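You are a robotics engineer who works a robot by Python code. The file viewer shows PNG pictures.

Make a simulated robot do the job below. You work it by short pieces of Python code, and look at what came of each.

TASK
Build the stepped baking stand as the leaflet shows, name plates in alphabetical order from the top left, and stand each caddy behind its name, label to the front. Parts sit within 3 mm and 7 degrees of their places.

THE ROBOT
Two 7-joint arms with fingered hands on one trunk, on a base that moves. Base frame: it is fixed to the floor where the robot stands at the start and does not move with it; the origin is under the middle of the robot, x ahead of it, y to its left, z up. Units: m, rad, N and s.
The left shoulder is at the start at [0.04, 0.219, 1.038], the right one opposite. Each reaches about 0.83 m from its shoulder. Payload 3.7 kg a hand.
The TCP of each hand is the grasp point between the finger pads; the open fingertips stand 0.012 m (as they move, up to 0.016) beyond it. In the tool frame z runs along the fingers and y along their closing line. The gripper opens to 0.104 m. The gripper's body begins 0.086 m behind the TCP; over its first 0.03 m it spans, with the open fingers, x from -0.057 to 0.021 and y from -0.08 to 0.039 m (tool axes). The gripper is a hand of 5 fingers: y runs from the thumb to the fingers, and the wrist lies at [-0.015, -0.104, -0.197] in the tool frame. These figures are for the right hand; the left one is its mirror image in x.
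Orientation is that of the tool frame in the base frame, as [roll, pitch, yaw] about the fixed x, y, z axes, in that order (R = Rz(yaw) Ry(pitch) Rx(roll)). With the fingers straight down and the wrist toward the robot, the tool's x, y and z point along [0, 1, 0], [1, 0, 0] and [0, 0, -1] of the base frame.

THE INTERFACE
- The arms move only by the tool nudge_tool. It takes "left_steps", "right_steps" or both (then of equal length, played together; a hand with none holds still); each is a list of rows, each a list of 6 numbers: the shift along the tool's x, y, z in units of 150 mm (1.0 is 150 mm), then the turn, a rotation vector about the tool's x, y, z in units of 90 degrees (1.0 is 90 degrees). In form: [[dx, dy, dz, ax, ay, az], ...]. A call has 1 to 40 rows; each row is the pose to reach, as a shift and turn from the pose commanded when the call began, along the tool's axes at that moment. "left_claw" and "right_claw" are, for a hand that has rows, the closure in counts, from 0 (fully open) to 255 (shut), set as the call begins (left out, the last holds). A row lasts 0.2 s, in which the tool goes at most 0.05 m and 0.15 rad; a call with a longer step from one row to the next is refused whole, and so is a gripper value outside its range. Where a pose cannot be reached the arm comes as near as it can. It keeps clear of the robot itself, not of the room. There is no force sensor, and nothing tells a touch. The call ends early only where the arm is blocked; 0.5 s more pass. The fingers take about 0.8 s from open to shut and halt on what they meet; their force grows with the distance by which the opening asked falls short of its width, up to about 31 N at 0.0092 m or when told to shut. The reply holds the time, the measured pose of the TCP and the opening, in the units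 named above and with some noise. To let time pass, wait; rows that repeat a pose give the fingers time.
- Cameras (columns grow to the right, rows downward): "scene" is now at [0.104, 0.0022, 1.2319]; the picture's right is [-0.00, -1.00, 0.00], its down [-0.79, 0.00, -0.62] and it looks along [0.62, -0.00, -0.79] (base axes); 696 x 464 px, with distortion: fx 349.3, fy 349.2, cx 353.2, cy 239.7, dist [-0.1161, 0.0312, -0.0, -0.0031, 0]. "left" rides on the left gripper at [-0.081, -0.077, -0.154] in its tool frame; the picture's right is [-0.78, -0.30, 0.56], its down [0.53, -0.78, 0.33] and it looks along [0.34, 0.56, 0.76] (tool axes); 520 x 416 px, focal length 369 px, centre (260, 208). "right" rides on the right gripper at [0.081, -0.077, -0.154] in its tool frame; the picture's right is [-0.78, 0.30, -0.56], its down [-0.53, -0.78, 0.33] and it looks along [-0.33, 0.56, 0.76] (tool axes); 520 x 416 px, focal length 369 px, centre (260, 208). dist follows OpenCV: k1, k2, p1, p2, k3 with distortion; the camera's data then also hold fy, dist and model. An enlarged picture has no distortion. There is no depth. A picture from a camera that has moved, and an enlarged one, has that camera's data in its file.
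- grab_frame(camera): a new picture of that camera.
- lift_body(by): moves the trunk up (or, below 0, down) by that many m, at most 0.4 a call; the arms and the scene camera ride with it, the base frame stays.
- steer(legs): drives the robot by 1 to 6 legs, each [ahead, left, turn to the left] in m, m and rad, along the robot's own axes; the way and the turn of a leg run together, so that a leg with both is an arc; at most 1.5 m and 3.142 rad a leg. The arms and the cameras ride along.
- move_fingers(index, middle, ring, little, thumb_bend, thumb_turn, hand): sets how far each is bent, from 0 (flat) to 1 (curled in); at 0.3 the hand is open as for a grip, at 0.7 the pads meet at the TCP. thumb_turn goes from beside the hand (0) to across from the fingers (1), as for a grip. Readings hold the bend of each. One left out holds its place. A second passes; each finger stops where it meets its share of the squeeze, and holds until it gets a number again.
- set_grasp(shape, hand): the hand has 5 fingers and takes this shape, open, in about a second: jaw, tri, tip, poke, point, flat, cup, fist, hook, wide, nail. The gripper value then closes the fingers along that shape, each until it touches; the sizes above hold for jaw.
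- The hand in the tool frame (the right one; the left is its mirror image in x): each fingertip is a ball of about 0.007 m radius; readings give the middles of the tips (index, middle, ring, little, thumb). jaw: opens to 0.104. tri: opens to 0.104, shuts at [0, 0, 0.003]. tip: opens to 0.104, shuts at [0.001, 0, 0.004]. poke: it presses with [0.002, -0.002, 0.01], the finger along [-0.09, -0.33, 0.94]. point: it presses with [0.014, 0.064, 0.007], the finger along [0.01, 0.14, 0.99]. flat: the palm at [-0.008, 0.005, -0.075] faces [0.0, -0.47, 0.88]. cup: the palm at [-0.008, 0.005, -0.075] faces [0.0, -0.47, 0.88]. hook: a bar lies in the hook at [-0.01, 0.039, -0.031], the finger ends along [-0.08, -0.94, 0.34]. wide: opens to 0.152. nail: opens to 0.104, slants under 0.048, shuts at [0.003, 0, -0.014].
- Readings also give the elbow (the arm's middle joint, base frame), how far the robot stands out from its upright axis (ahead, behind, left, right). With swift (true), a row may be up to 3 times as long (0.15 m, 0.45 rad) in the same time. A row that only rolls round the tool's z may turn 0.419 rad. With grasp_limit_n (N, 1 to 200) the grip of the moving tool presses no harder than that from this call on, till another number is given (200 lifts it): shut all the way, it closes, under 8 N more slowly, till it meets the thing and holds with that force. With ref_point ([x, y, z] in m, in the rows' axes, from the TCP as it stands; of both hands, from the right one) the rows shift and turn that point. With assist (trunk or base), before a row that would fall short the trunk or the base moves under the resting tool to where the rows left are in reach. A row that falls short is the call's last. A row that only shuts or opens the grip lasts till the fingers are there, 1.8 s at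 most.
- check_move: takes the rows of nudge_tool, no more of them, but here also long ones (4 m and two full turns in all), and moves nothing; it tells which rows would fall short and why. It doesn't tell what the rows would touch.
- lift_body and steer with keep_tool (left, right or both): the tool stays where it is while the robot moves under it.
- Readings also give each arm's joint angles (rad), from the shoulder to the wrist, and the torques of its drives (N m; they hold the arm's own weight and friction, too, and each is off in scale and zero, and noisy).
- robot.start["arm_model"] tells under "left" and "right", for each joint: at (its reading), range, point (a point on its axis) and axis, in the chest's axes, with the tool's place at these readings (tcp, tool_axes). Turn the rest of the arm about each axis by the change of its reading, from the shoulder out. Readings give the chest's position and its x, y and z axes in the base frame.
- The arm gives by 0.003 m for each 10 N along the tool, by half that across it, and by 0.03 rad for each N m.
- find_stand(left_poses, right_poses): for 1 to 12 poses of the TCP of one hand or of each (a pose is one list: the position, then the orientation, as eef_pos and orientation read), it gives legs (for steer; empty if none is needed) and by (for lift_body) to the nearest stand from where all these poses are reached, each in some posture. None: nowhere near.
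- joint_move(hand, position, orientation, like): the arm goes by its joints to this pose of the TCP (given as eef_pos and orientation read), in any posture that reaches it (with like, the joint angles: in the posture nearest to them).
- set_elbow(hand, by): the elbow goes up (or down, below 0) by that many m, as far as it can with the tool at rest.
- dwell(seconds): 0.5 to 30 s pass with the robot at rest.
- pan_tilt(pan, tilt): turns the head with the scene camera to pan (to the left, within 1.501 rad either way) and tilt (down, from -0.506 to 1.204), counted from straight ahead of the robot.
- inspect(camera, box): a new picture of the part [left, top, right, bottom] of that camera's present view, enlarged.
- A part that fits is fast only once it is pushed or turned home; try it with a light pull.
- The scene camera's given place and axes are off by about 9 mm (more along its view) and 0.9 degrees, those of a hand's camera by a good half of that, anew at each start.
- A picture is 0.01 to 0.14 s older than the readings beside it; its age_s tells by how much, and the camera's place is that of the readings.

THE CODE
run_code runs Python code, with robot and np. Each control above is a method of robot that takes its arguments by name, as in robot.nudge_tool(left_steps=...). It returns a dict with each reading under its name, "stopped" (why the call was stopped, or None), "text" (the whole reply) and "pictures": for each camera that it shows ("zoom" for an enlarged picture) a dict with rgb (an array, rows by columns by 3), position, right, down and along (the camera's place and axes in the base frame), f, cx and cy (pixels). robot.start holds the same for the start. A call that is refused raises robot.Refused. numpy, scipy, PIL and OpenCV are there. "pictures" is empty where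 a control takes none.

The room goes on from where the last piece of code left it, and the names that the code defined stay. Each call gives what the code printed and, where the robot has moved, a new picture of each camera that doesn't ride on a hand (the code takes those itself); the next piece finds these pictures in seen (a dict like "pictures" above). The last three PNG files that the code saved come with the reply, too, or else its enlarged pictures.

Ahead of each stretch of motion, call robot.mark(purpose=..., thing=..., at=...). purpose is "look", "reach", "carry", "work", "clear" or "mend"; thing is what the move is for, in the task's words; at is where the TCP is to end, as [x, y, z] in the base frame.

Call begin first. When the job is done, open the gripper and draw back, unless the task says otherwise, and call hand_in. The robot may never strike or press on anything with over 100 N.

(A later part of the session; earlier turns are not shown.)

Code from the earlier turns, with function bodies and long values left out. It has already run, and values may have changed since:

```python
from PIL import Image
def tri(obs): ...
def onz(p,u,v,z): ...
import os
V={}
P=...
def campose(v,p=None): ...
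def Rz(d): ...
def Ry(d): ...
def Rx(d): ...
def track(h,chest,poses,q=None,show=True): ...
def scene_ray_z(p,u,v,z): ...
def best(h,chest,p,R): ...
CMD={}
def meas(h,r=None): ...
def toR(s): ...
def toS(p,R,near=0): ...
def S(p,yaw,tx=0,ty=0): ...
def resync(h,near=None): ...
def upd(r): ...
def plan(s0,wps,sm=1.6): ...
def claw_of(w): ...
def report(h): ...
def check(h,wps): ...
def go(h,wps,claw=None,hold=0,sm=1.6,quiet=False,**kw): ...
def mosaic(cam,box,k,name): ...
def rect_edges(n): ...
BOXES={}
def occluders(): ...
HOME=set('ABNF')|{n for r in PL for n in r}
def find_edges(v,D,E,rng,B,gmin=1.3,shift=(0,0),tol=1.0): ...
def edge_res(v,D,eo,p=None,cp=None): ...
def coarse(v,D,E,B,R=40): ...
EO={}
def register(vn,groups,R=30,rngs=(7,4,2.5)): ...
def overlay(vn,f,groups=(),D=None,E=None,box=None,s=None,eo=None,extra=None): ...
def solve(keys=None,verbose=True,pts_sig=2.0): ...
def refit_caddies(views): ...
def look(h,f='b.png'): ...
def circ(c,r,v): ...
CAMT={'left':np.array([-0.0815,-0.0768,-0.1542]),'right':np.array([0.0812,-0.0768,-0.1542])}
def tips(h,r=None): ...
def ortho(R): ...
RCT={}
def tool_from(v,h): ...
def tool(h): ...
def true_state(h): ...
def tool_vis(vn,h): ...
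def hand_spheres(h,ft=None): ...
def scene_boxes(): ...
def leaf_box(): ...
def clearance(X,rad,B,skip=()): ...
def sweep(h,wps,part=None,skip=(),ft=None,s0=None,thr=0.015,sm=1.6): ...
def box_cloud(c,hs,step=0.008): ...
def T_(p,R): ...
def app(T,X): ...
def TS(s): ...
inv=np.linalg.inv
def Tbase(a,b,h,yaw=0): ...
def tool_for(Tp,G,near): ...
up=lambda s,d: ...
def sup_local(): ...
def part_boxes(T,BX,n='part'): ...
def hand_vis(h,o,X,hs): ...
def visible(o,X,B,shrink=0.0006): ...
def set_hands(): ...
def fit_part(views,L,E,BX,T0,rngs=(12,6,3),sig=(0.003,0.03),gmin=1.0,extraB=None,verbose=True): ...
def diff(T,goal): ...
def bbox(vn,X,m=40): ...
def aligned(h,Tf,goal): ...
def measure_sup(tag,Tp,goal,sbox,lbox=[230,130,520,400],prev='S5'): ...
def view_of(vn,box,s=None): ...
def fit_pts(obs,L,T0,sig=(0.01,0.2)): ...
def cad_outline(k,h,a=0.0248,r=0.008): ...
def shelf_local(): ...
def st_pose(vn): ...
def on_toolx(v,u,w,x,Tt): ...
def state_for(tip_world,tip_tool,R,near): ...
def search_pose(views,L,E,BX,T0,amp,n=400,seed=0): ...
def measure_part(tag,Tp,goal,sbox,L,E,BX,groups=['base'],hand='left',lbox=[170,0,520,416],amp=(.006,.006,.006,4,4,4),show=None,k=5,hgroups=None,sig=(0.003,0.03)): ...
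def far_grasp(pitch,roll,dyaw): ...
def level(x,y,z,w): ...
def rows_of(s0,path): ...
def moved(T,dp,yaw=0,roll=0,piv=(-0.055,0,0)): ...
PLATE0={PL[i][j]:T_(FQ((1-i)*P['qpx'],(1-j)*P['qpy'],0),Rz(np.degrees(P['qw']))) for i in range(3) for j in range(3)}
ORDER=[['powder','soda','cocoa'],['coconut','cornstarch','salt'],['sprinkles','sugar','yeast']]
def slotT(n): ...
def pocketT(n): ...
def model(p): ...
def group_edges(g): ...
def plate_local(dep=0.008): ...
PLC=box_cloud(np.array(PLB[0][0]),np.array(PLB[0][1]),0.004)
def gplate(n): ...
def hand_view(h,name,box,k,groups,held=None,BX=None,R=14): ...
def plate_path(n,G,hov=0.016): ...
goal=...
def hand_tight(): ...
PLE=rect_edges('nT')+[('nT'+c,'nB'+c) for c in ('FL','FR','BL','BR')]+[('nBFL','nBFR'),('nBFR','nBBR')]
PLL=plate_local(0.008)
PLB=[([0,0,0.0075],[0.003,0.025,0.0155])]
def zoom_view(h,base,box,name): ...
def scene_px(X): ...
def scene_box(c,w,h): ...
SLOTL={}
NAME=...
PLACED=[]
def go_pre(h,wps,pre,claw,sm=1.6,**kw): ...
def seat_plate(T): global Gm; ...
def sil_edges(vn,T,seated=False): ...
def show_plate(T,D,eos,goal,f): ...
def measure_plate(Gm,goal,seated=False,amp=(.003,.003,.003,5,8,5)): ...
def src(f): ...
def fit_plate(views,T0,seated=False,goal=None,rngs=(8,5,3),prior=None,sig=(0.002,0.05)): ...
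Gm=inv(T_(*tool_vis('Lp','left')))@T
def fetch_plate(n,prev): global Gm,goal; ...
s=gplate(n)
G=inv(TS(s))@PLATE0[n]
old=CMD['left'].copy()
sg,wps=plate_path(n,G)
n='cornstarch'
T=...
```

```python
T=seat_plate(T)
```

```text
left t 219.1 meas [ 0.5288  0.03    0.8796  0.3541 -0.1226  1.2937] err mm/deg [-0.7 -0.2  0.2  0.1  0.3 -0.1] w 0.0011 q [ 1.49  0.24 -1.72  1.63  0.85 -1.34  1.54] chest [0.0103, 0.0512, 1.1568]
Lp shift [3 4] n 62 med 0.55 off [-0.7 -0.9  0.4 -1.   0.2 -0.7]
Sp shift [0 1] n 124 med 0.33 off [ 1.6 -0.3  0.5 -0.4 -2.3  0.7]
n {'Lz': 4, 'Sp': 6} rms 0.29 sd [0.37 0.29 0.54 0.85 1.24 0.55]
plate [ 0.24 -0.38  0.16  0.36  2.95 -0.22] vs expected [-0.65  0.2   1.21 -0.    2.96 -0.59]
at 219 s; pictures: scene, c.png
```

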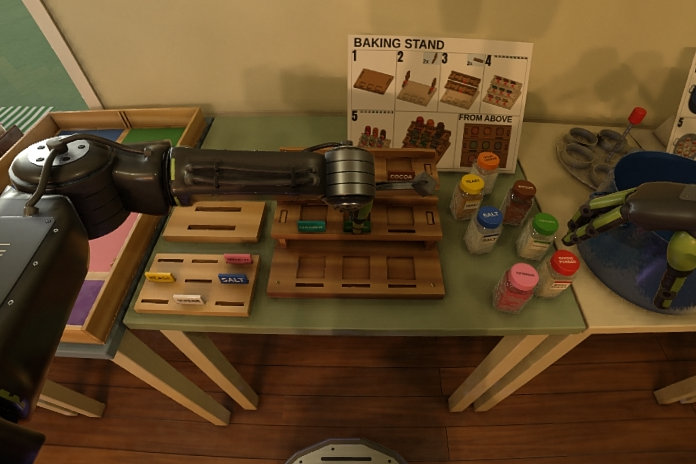

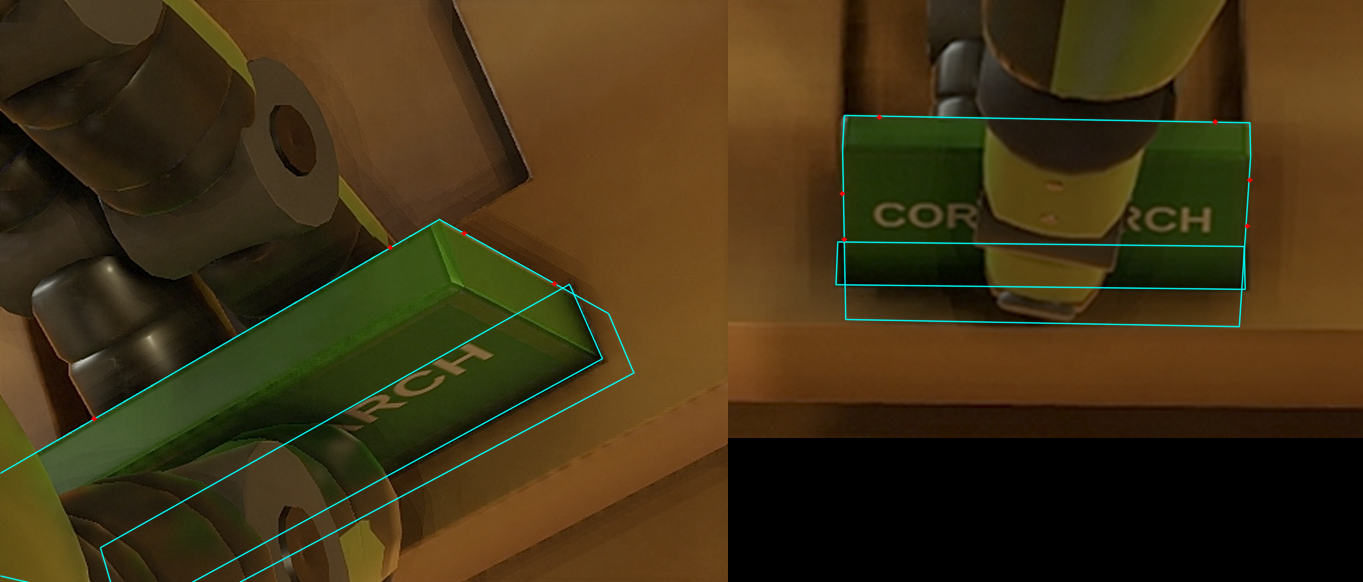

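```python
n='salt'
if fetch_plate(n,'cornstarch'): T=measure_plate(Gm,goal)
```

```text
left t 220.8 meas [ 0.5292  0.031   0.8807  0.3541 -0.1226  1.2937] err mm/deg [-0.3  0.8 -0.2  0.1  0.3 -0.1] w 0.0241 q [ 1.49  0.24 -1.72  1.63  0.85 -1.35  1.54] chest [0.0106, 0.0511, 1.1569]
hand 12 rows: {'shM0': (np.float64(5.4), 0.0)}
left t 224.1 meas [ 0.4419  0.2556  0.8314 -0.3893  0.4013  0.0312] err mm/deg [-0.1 -0.  -0.5  0.1  0.4  0. ] w 0.0241 q [ 1.37  1.01 -1.83  2.19  0.55 -1.15  1.48] chest [0.0102, 0.0535, 1.1591]
[[-0.0079, 0.0057, 0.0044], [0.008, 0.0072, 0.0043], [-0.0002, -0.0101, 0.0037]] 0.0008
grip [-0.0002 -0.0001  0.0169]
hand 14 rows: {}
part 14 rows: {}
left t 230.2 meas [ 0.5268 -0.0526  0.8967 -0.3893  0.4013  0.0312] err mm/deg [ 0.7 -0.   0.  -0.   0.4  0. ] w 0.0014 q [ 1.5  -0.   -1.69  1.44  0.87 -1.39  1.54] chest [0.0096, 0.0498, 1.1563]
[[-0.0095, 0.0054, 0.004], [0.008, 0.0072, 0.0043], [0.0002, -0.0102, 0.0022]]
Lp shift [-2 -3] n 48 med 0.28 off [-0.   0.7 -0.4  2.4 -0.3 -1.8]
Sp shift [0 0] n 82 med 0.37 off [ 1.2 -2.7  0.2 -4.2 -1.8 -0.3]
n {'Lz': 8, 'Sp': 8} rms 0.47 sd [0.18 0.12 0.35 0.36 0.26 0.32]
plate [-2.03  0.75 16.41  1.58  2.82 -3.62] vs expected [-2.34  0.82 -0.39  1.67  2.97 -3.54]
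at 230 s; pictures: scene, b.png
```

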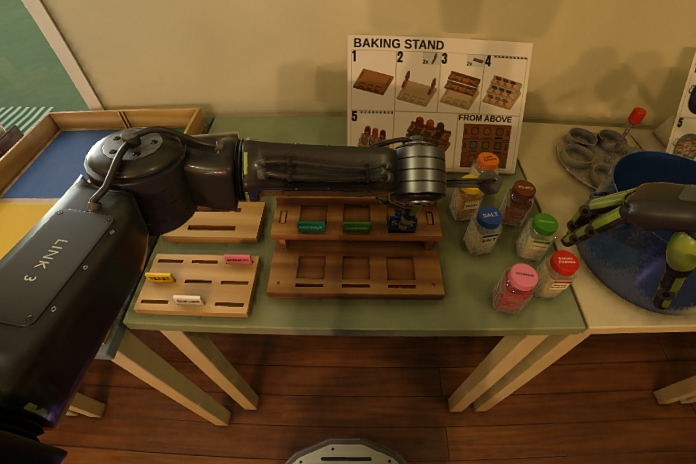

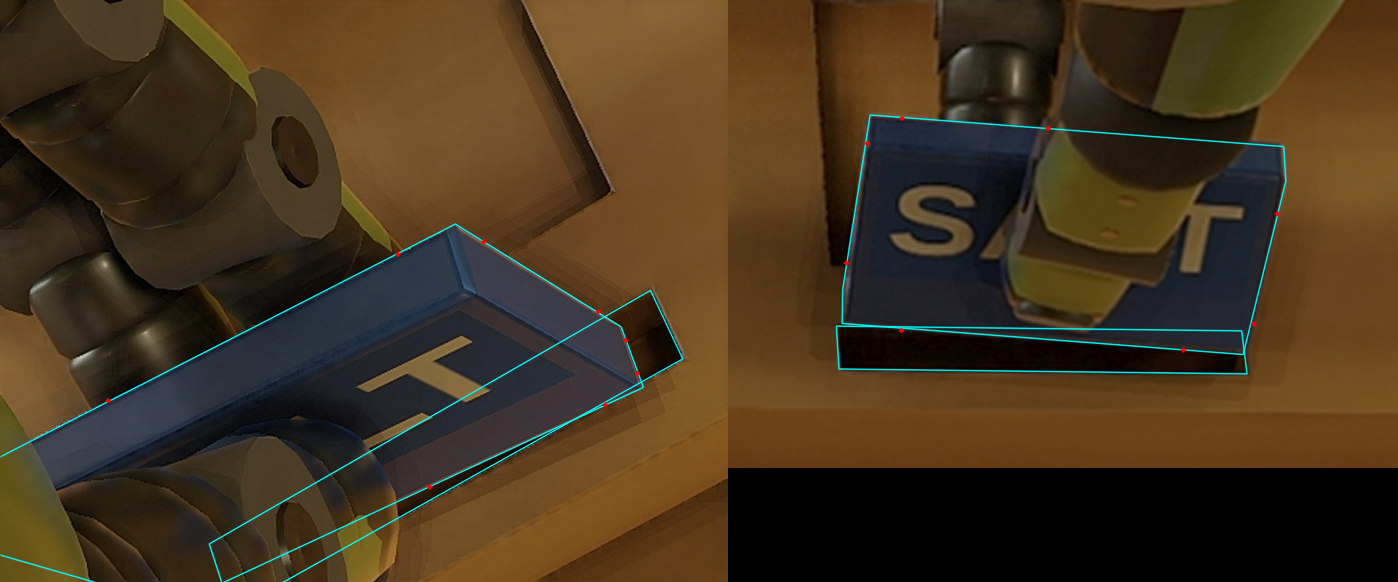

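```python
T2,D,eos=fit_plate(['Lz','Sp'],T,False,goal,prior=T,rngs=(7,5)); print(diff(T2,goal))
T=seat_plate(T2)
```

```text
n {'Lz': 8, 'Sp': 8} rms 0.49 sd [0.19 0.12 0.35 0.36 0.26 0.32]
[-2.04  0.75 16.4   1.59  2.86 -3.62]
left t 232.4 meas [ 0.5278 -0.054   0.8815  3.3167 -1.3136 -3.0938] err mm/deg [ 0.5 -1.2  3.1  0.1  0.2 -0.2] w 0.0005 q [ 1.46 -0.01 -1.72  1.45  0.77 -1.4   1.66] chest [0.0098, 0.0497, 1.1575]
Lp shift [ 3 -2] n 48 med 0.33 off [-0.6  1.3  1.4  1.9  1.   0.2]
Sp shift [0 0] n 68 med 0.27 off [ 2.7  1.2 -0.7  2.1 -4.   0.3]
n {'Lz': 4, 'Sp': 2} rms 0.12 sd [0.38 0.28 0.86 1.01 1.47 0.67]
plate [ 0.15 -0.67 -0.1  -0.33  0.58  0.06] vs expected [-0.28 -0.62  0.22 -0.12  0.72  0.08]
at 232 s; pictures: scene, c.png
```

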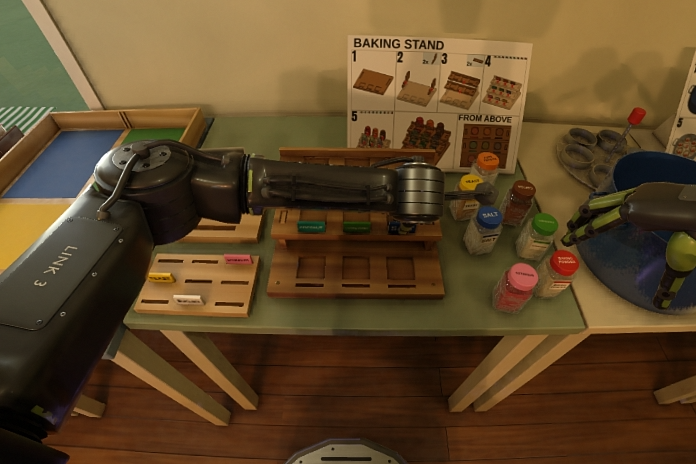

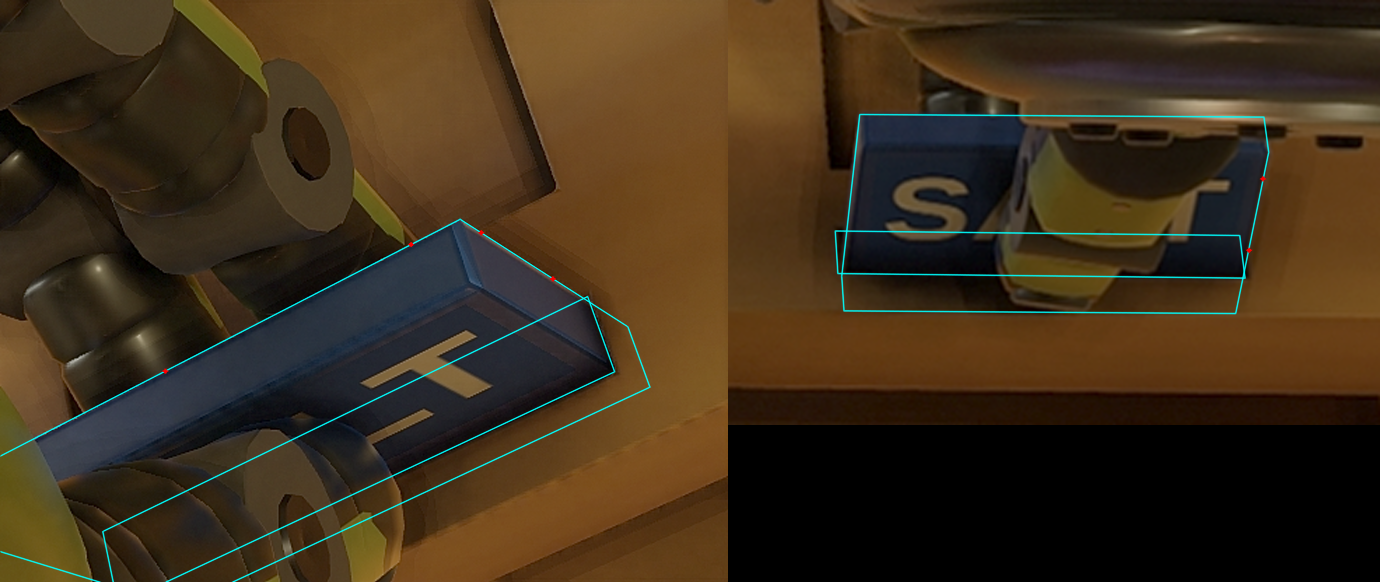

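```python
r=robot.grab_frame(camera='right'); Image.fromarray(r['pictures']['right']['rgb']).resize((1040,832)).save('a.png')
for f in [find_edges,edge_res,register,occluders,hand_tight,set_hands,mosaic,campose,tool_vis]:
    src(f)
print(PLL,PLE,PLB)
```

```text
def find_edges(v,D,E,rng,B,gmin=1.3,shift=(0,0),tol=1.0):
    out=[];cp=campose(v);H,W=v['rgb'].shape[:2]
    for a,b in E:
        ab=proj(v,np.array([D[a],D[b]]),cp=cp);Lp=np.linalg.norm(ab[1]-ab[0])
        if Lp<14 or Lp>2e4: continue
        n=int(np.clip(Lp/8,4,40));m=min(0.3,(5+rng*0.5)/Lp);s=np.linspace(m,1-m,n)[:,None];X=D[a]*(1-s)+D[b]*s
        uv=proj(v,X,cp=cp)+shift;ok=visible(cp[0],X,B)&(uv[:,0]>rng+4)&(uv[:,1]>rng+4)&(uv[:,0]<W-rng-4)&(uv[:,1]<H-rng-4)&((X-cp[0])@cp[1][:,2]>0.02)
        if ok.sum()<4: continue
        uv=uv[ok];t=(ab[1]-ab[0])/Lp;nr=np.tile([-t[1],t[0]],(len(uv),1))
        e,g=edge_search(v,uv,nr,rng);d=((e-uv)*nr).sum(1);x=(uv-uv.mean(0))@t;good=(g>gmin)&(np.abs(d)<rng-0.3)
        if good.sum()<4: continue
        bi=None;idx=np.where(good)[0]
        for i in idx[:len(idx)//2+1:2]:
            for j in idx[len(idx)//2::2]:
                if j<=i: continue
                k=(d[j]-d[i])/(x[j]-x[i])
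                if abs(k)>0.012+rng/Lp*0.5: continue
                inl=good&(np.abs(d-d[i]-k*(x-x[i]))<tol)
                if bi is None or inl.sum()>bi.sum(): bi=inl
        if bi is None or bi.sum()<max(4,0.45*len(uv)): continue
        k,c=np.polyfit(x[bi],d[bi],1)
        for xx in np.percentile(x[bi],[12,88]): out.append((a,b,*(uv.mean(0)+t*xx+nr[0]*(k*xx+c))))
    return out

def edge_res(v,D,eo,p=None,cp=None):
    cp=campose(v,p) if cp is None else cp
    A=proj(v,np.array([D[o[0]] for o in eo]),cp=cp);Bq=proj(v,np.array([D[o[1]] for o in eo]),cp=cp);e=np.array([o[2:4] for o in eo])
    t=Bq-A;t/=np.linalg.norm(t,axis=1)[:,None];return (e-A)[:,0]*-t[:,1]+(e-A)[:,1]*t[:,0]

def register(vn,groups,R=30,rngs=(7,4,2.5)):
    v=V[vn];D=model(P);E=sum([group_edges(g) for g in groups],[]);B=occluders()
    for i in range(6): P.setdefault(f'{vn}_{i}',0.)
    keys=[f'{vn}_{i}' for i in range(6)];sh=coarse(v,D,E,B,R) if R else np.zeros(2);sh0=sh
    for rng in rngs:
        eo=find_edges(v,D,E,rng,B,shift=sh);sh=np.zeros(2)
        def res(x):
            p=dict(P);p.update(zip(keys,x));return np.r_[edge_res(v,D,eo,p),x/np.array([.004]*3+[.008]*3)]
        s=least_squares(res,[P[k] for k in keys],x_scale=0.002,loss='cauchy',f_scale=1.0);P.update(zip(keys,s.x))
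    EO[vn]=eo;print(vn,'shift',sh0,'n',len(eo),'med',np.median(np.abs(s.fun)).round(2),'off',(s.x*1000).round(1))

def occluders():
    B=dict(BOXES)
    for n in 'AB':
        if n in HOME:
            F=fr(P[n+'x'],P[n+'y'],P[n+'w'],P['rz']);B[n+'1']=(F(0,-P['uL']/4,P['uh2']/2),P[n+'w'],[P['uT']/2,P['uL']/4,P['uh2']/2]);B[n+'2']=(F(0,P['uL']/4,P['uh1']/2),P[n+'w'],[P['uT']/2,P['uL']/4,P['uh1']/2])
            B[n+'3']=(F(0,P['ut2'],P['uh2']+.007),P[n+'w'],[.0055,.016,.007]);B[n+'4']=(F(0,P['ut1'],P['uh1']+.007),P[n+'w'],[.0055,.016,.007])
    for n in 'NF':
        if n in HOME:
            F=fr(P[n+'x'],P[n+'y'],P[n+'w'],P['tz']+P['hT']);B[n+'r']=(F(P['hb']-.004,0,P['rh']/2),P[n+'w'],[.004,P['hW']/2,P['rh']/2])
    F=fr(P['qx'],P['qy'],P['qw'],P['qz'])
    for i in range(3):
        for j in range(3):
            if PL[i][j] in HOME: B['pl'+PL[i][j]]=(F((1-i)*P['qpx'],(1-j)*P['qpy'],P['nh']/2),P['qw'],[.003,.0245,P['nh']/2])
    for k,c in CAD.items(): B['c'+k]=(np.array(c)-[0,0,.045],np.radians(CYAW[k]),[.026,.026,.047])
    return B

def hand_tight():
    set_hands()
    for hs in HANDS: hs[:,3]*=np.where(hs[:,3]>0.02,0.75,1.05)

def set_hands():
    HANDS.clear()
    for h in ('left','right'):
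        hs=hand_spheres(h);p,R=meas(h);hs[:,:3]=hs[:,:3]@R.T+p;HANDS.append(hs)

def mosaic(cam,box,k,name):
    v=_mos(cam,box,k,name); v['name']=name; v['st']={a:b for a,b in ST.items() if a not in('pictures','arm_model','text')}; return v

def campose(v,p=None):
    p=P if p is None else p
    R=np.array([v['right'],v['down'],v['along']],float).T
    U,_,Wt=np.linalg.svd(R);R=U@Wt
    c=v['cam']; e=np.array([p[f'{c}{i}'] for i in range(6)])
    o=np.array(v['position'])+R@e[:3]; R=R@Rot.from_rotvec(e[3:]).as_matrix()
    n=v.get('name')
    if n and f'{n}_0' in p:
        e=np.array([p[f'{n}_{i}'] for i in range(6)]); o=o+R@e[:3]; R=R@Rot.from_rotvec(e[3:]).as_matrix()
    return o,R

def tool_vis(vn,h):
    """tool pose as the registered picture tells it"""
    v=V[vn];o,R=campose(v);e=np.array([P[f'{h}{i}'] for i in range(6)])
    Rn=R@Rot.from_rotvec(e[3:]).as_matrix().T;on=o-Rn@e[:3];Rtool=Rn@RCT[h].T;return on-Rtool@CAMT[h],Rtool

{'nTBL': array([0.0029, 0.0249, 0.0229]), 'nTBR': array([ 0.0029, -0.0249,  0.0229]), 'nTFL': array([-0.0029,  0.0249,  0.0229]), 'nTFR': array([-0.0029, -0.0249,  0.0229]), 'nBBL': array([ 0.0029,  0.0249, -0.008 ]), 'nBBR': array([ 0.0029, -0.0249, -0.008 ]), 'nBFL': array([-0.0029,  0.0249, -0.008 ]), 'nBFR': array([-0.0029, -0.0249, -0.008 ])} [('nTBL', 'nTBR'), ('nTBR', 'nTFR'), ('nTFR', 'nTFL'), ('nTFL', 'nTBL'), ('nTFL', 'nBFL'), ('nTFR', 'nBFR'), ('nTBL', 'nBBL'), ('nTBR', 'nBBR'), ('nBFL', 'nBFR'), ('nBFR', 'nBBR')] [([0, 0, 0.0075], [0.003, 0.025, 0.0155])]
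at 232 s; pictures: a.png
```

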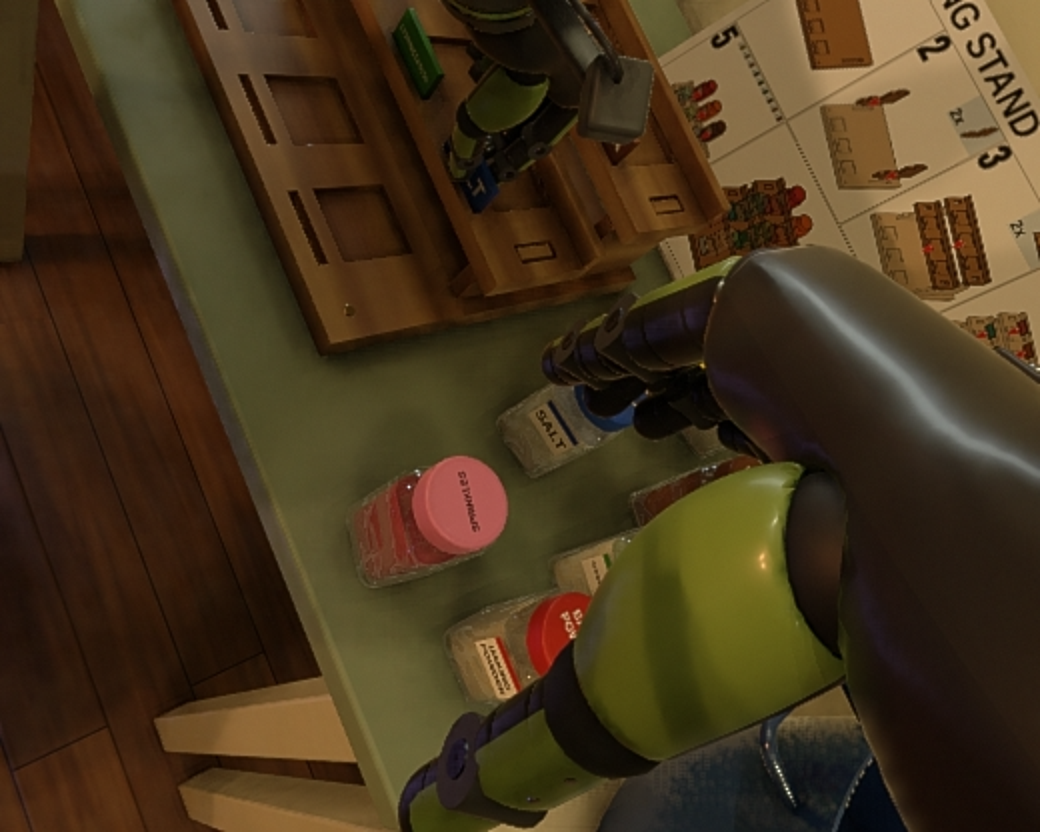

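```python
def hand_box(h,c,w,hh):
    p,Rr=meas(h); o=p+Rr@CAMT[h]; Rn=Rr@RCT[h]; q=Rn.T@(np.array(c)-o); u=260+369*q[0]/q[2]; v=208+369*q[1]/q[2]
    x0=int(np.clip(u-w/2,0,520-w)); y0=int(np.clip(v-hh/2,0,416-hh)); return [x0,y0,x0+w,y0+hh]
def measure_plate(Gm,goal,seated=False,amp=(.003,.003,.003,4,6,6)):
    Tp=T_(*meas('left'))@Gm
    hand_view('left','Lp',[200,0,520,416],2,['base','M','U'],Tp,PLB,R=10); Tp=T_(*tool_vis('Lp','left'))@Gm
    zoom_view('left','Lp',[225,215,345,311],'Lz')
    for i in range(6): P[f'Rp_{i}']=0.
    hand_view('right','Rp',[60,0,360,200],4,['base','M'],Tp,PLB,R=16)
    hand_tight(); views=['Lz','Rp']
    T1=Tp if seated else search_pose(views,PLL,PLE,PLB,Tp,amp)
    T,D,eos=fit_plate(views,T1,seated,goal,prior=Tp,rngs=(14,8,4) if seated else (9,5,3),sig=(0.0015,0.04)); print('plate',diff(T,goal),'vs expected',diff(T,Tp))
    show_plate(T,D,eos,goal,'c.png' if seated else 'b.png'); return T
def show_plate(T,D,eos,goal,f):
    D=dict(D,**{'g'+k:app(goal,v) for k,v in SLOTL.items()}); ims=[]
    for vn in eos:
        kw=dict(s=1.4) if vn=='Lz' else dict(box=bbox(vn,app(T,PLC),45),s=2.2)
        overlay(vn,'t1.png',D=D,E=sil_edges(vn,T)+[('g'+a,'g'+b) for a,b in rect_edges('s')],eo=eos[vn],**kw); ims.append(np.array(Image.open('t1.png'))); os.remove('t1.png')
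    H=max(a.shape[0] for a in ims); Image.fromarray(np.hstack([np.pad(x,((0,H-x.shape[0]),(0,0),(0,0))) for x in ims])).save(f)
n='sprinkles'; s=gplate(n); G=inv(TS(s))@PLATE0[n]
old=CMD['left'].copy(); CMD['left']=s.copy(); sg,wps=plate_path(n,G); sweep('left',wps+[(sg,0.005)],app(G,PLC),skip=('prack','table','pl'+n),thr=0.012); CMD['left']=old
if fetch_plate(n,'salt'):
    Gm=Gm@T_([-0.0018,0.0008,0],np.eye(3)); T=measure_plate(Gm,goal)
```

```text
hand 13 rows: {'base': (np.float64(5.9), 13.0)}
part 13 rows: {'base': (np.float64(-8.0), 13.0)}
left t 234.0 meas [ 0.5279 -0.0539  0.8816  3.3159 -1.3807 -2.9255] err mm/deg [ 0.6 -1.1  1.7  0.1  0.1 -0. ] w 0.0235 q [ 1.46 -0.01 -1.72  1.45  0.77 -1.4   1.66] chest [0.011, 0.0502, 1.158]
hand 14 rows: {'shM0': (np.float64(5.9), 0.0), 'setcoconut0': (np.float64(5.1), 7.7)}
left t 237.3 meas [ 0.4866  0.2553  0.8327 -0.2753  0.3431 -0.1502] err mm/deg [-0.4  0.   0.8  0.2  0.3 -0.2] w 0.0235 q [ 1.42  0.94 -1.83  2.03  0.63 -1.08  1.41] chest [0.0092, 0.0524, 1.1571]
[[-0.0092, 0.0063, 0.0037], [0.0097, 0.0074, 0.0026], [-0.0007, -0.0087, 0.0029]] 0.0014
grip [-0.0016  0.0002  0.0178]
hand 10 rows: {}
part 10 rows: {}
left t 241.8 meas [ 0.4358  0.1164  0.852  -0.2176  0.3436 -0.0353] err mm/deg [ 0.9  0.1 -0.   0.2  0.3 -0. ] w 0.0009 q [ 1.42  0.54 -1.8   2.13  0.65 -1.46  1.72] chest [0.01, 0.0511, 1.1548]
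[[-0.0082, 0.0028, 0.0038], [0.0097, 0.0045, 0.0017], [0.0012, -0.0029, 0.0009]]
Lp shift [-6 10] n 40 med 0.25 off [ 0.5 -1.6 -1.1 -0.5 -0.1  1.7]
Rp shift [5 0] n 76 med 0.19 off [-1.2 -0.1  0.  -0.7 -0.8  0.8]
code90:17: RuntimeWarning: Mean of empty slice.
  sd=np.sqrt(np.diag(np.linalg.inv(s.jac.T@s.jac))); print('n',{k:len(e) for k,e in eos.items()},'rms',np.sqrt((s.fun[:-6]**2).mean()).round(2),'sd',np.r_[sd[:3]*1000,np.degrees(sd[3:])].round(2))
numpy/_core/_methods.py:144: RuntimeWarning: invalid value encountered in scalar divide
  ret = ret.dtype.type(ret / rcount)
n {'Lz': 0, 'Rp': 0} rms nan sd [1.5  1.5  1.5  2.29 2.29 2.29]
plate [-0.18 -2.1  16.78  0.07  0.11 -0.09] vs expected [0. 0. 0. 0. 0. 0.]
at 242 s; pictures: scene, b.png
```

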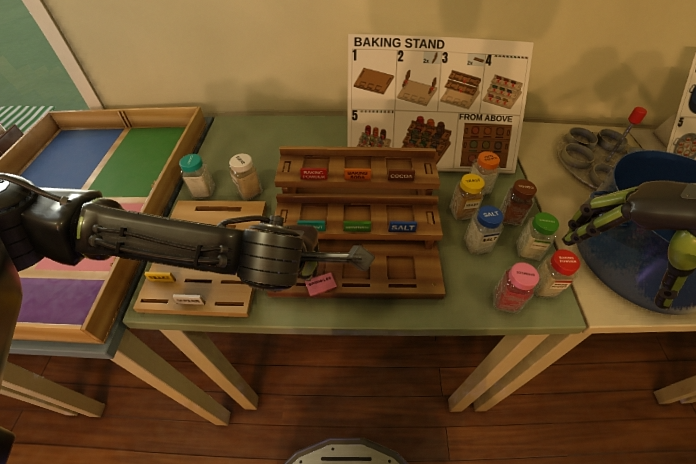

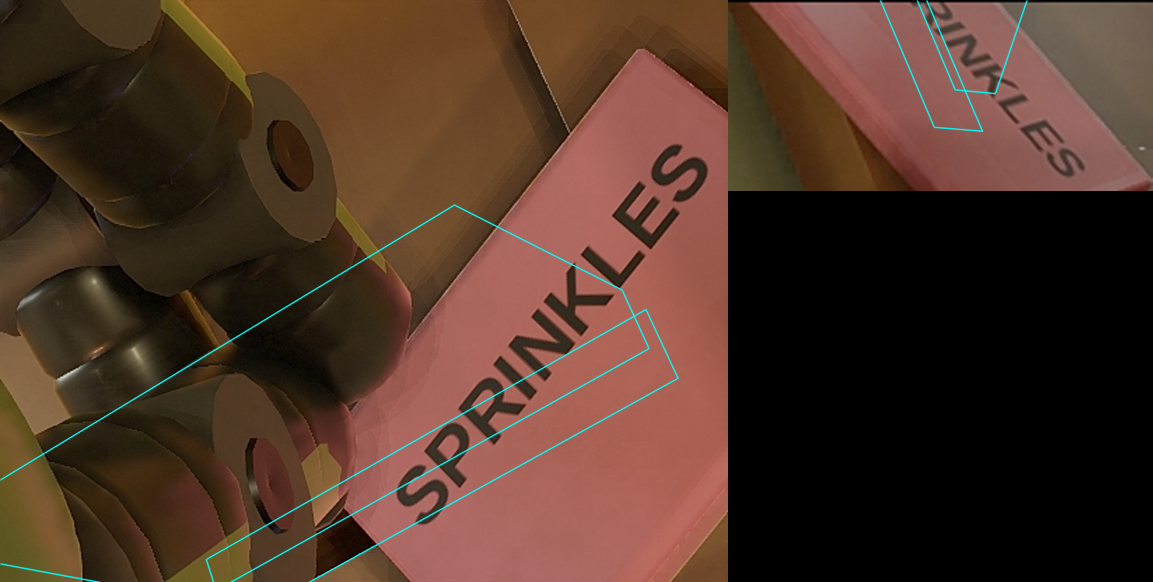

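```python
for i in range(6): P[f'Sp_{i}']=0.
mosaic('scene',[262,235,382,315],6,'Sq'); mosaic('left',[180,120,520,416],3,'Lq'); mosaic('right',[40,0,240,130],5,'Rq')
Image.fromarray(V['Sq']['rgb']).save('a.png'); Image.fromarray(V['Lq']['rgb']).save('b.png'); Image.fromarray(V['Rq']['rgb']).save('c.png')
print({k:V[k]['rgb'].shape for k in ('Sq','Lq','Rq')})
```

```text
{'Sq': (478, 720, 3), 'Lq': (890, 1023, 3), 'Rq': (650, 1000, 3)}
at 242 s; pictures: a.png, b.png, c.png
```

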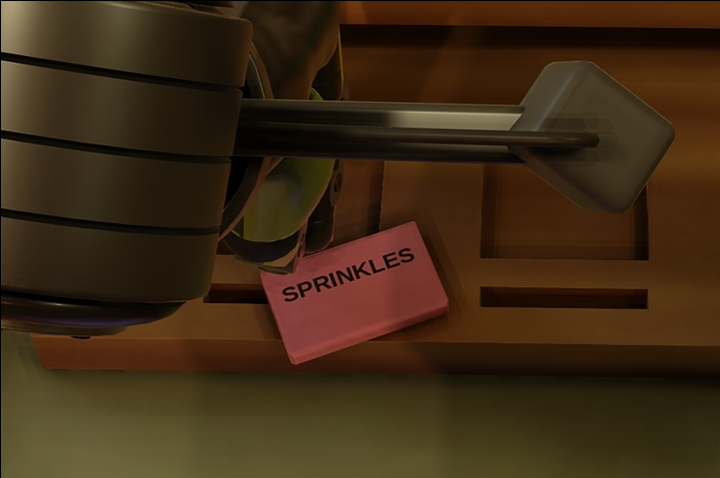

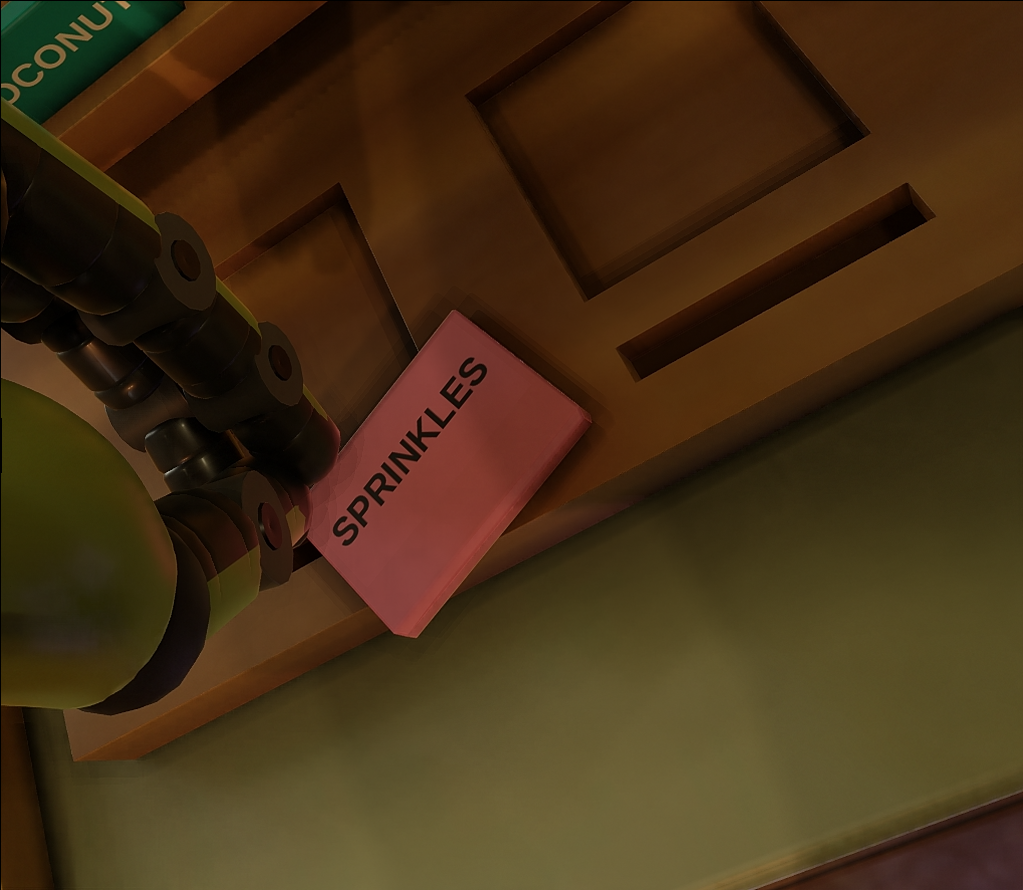

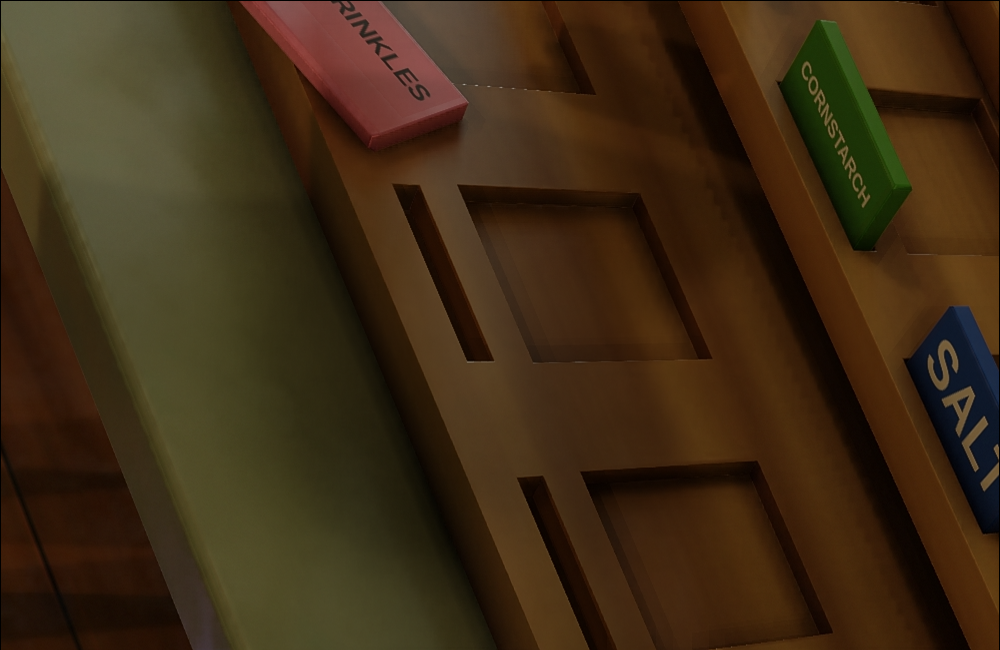

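```python
hand_view('left','Lq',[180,60,520,416],3,['base','M'],R=12)
hand_view('right','Rq',[40,0,300,160],4,['base','M'],R=24)
mosaic('scene',[262,200,452,328],6,'Sq'); register('Sq',['base','M'],R=12); EO.pop('Sq')
for k in ('Lq','Rq','Sq'): Image.fromarray(V[k]['rgb']).save(k+'.png')
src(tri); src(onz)
print(slotT('sprinkles'),Tbase, {k:P[k] for k in P if k[0] in 'bn' and len(k)<5})
```

```text
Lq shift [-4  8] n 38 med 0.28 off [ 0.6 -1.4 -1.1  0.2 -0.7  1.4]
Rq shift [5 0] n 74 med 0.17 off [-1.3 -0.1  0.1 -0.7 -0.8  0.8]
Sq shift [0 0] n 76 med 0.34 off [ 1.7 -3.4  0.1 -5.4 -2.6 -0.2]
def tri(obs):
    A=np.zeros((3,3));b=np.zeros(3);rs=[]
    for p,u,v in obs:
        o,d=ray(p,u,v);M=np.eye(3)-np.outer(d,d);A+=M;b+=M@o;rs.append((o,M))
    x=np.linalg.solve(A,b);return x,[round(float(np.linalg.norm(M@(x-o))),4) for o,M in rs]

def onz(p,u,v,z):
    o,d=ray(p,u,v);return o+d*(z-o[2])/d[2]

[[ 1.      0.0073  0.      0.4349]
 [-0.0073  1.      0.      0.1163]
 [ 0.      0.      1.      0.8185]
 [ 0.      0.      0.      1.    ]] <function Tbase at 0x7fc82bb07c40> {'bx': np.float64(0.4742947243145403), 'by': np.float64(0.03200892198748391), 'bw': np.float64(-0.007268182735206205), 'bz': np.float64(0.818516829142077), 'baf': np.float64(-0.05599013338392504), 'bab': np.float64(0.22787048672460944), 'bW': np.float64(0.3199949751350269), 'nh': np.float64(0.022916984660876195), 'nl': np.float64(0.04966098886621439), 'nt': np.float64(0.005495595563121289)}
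at 242 s; pictures: Lq.png, Rq.png, Sq.png
```

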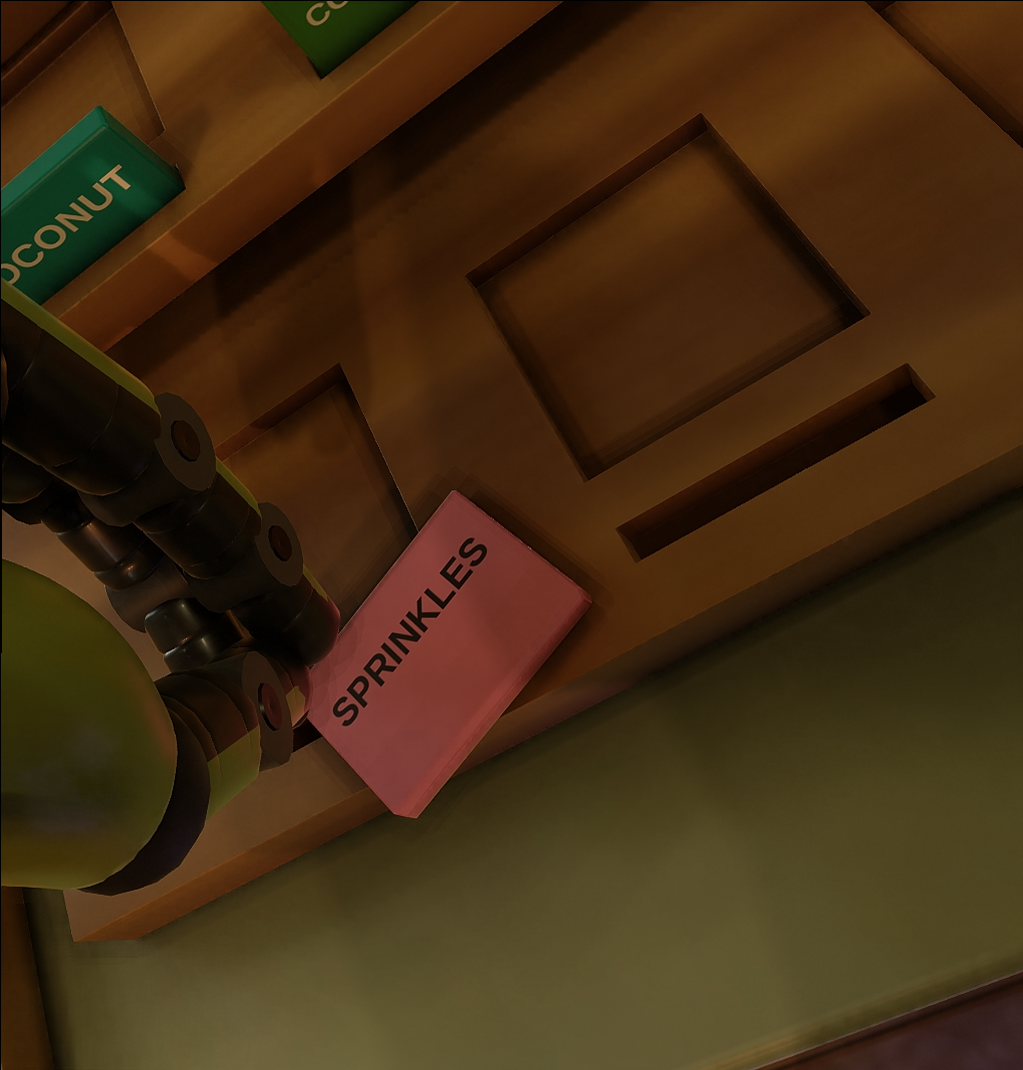

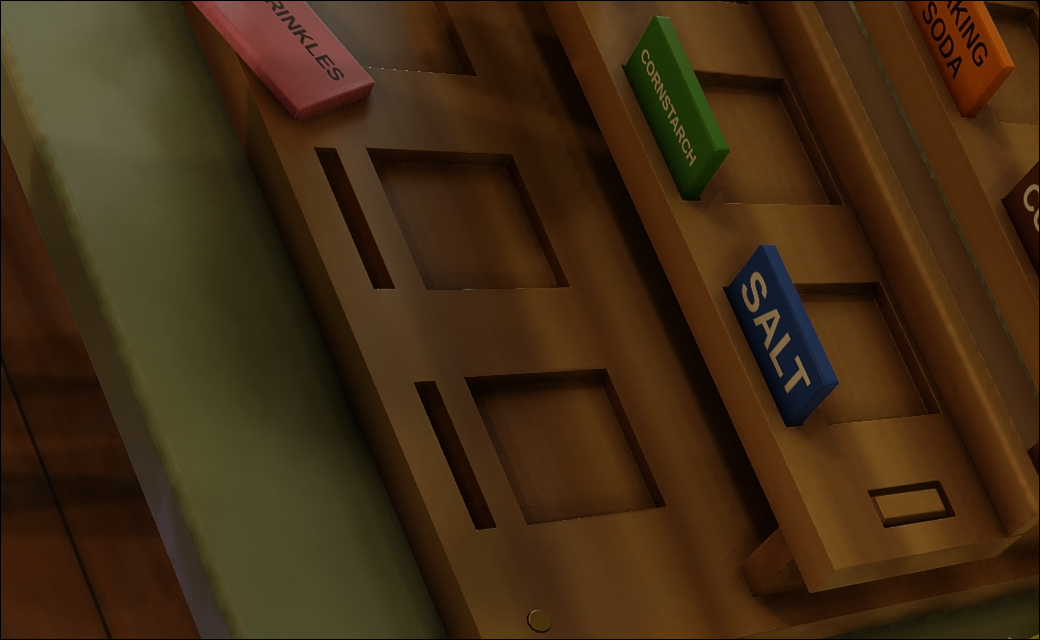

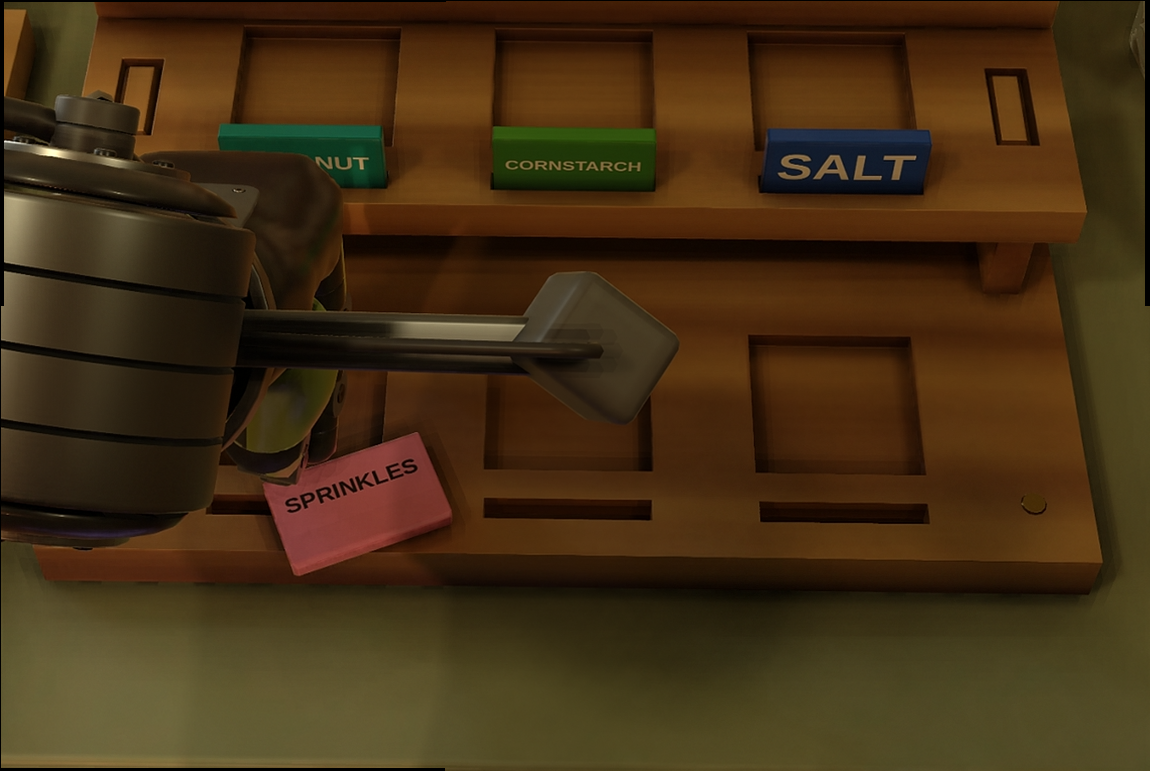

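```python
print(tri([(V['Lq'],457,491),(V['Sq'],419,433),(V['Rq'],372,81)]))
print(tri([(V['Lq'],584,594),(V['Sq'],449,511),(V['Rq'],300,107)]))
print(tri([(V['Lq'],393,812),(V['Sq'],291,565)]))
a=onz(V['Sq'],419,433,0.8245); b=onz(V['Sq'],291,565,0.8245); print(a,b)
T0=T_((a+b)/2-[0,0,0.003],Rz(np.radians(20))@Ry(np.pi/2)) if Rz(0.1)[0,1]<-0.05 else T_((a+b)/2-[0,0,0.003],Rz(20)@Ry(90))
T0=T0@T_([0,0,-0.0075],np.eye(3)); print(T0)
hand_tight()
EF=[('nTFL','nTFR'),('nTFR','nBFR'),('nBFR','nBFL'),('nBFL','nTFL'),('nTBR','nBBR'),('nBBR','nBBL')]
T1=search_pose(['Lq','Sq','Rq'],PLL,EF,PLB,T0,(.001,.003,.003,5,2,2))
T,D,eos=fit_part(['Lq','Sq','Rq'],PLL,EF,PLB,T1,rngs=(8,5,3)); print(T, {k:v.round(4) for k,v in D.items()})
overlay('Lq','a.png',D=D,E=EF,eo=eos['Lq'],box=[250,450,650,850],s=2)
overlay('Sq','b.png',D=D,E=EF,eo=eos['Sq'],box=[200,380,520,620],s=3)
```

```text
(array([0.4565, 0.0781, 0.8256]), [0.0002, 0.0002, 0.0004])
(array([0.4289, 0.0675, 0.8247]), [0.0005, 0.0008, 0.0003])
(array([0.4116, 0.114 , 0.8237]), [0.0001, 0.0001])
[0.4574 0.0783 0.8245] [0.411  0.1138 0.8245]
[[ 0.     -0.342   0.9397  0.4272]
 [ 0.      0.9397  0.342   0.0935]
 [-1.      0.      0.      0.8215]
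 [ 0.      0.      0.      1.    ]]
fit n {'Lq': 12, 'Sq': 10, 'Rq': 10} med 0.64 d [-0.06 -0.01  0.18 -0.56 -1.54  2.09] sd [0.48 0.11 0.21 0.34 1.01 0.85]
[[ 0.0423 -0.3791  0.9244  0.4268]
 [ 0.0243  0.9253  0.3784  0.0929]
 [-0.9988  0.0064  0.0483  0.8217]
 [ 0.      0.      0.      1.    ]] {'nTBL': array([0.4387, 0.1246, 0.8201]), 'nTBR': array([0.4575, 0.0785, 0.8197]), 'nTFL': array([0.4384, 0.1245, 0.8259]), 'nTFR': array([0.4573, 0.0784, 0.8255]), 'nBBL': array([0.4101, 0.1129, 0.8186]), 'nBBR': array([0.429 , 0.0669, 0.8183]), 'nBFL': array([0.4098, 0.1128, 0.8244]), 'nBFR': array([0.4287, 0.0667, 0.824 ])}
at 242 s; pictures: a.png, b.png
```

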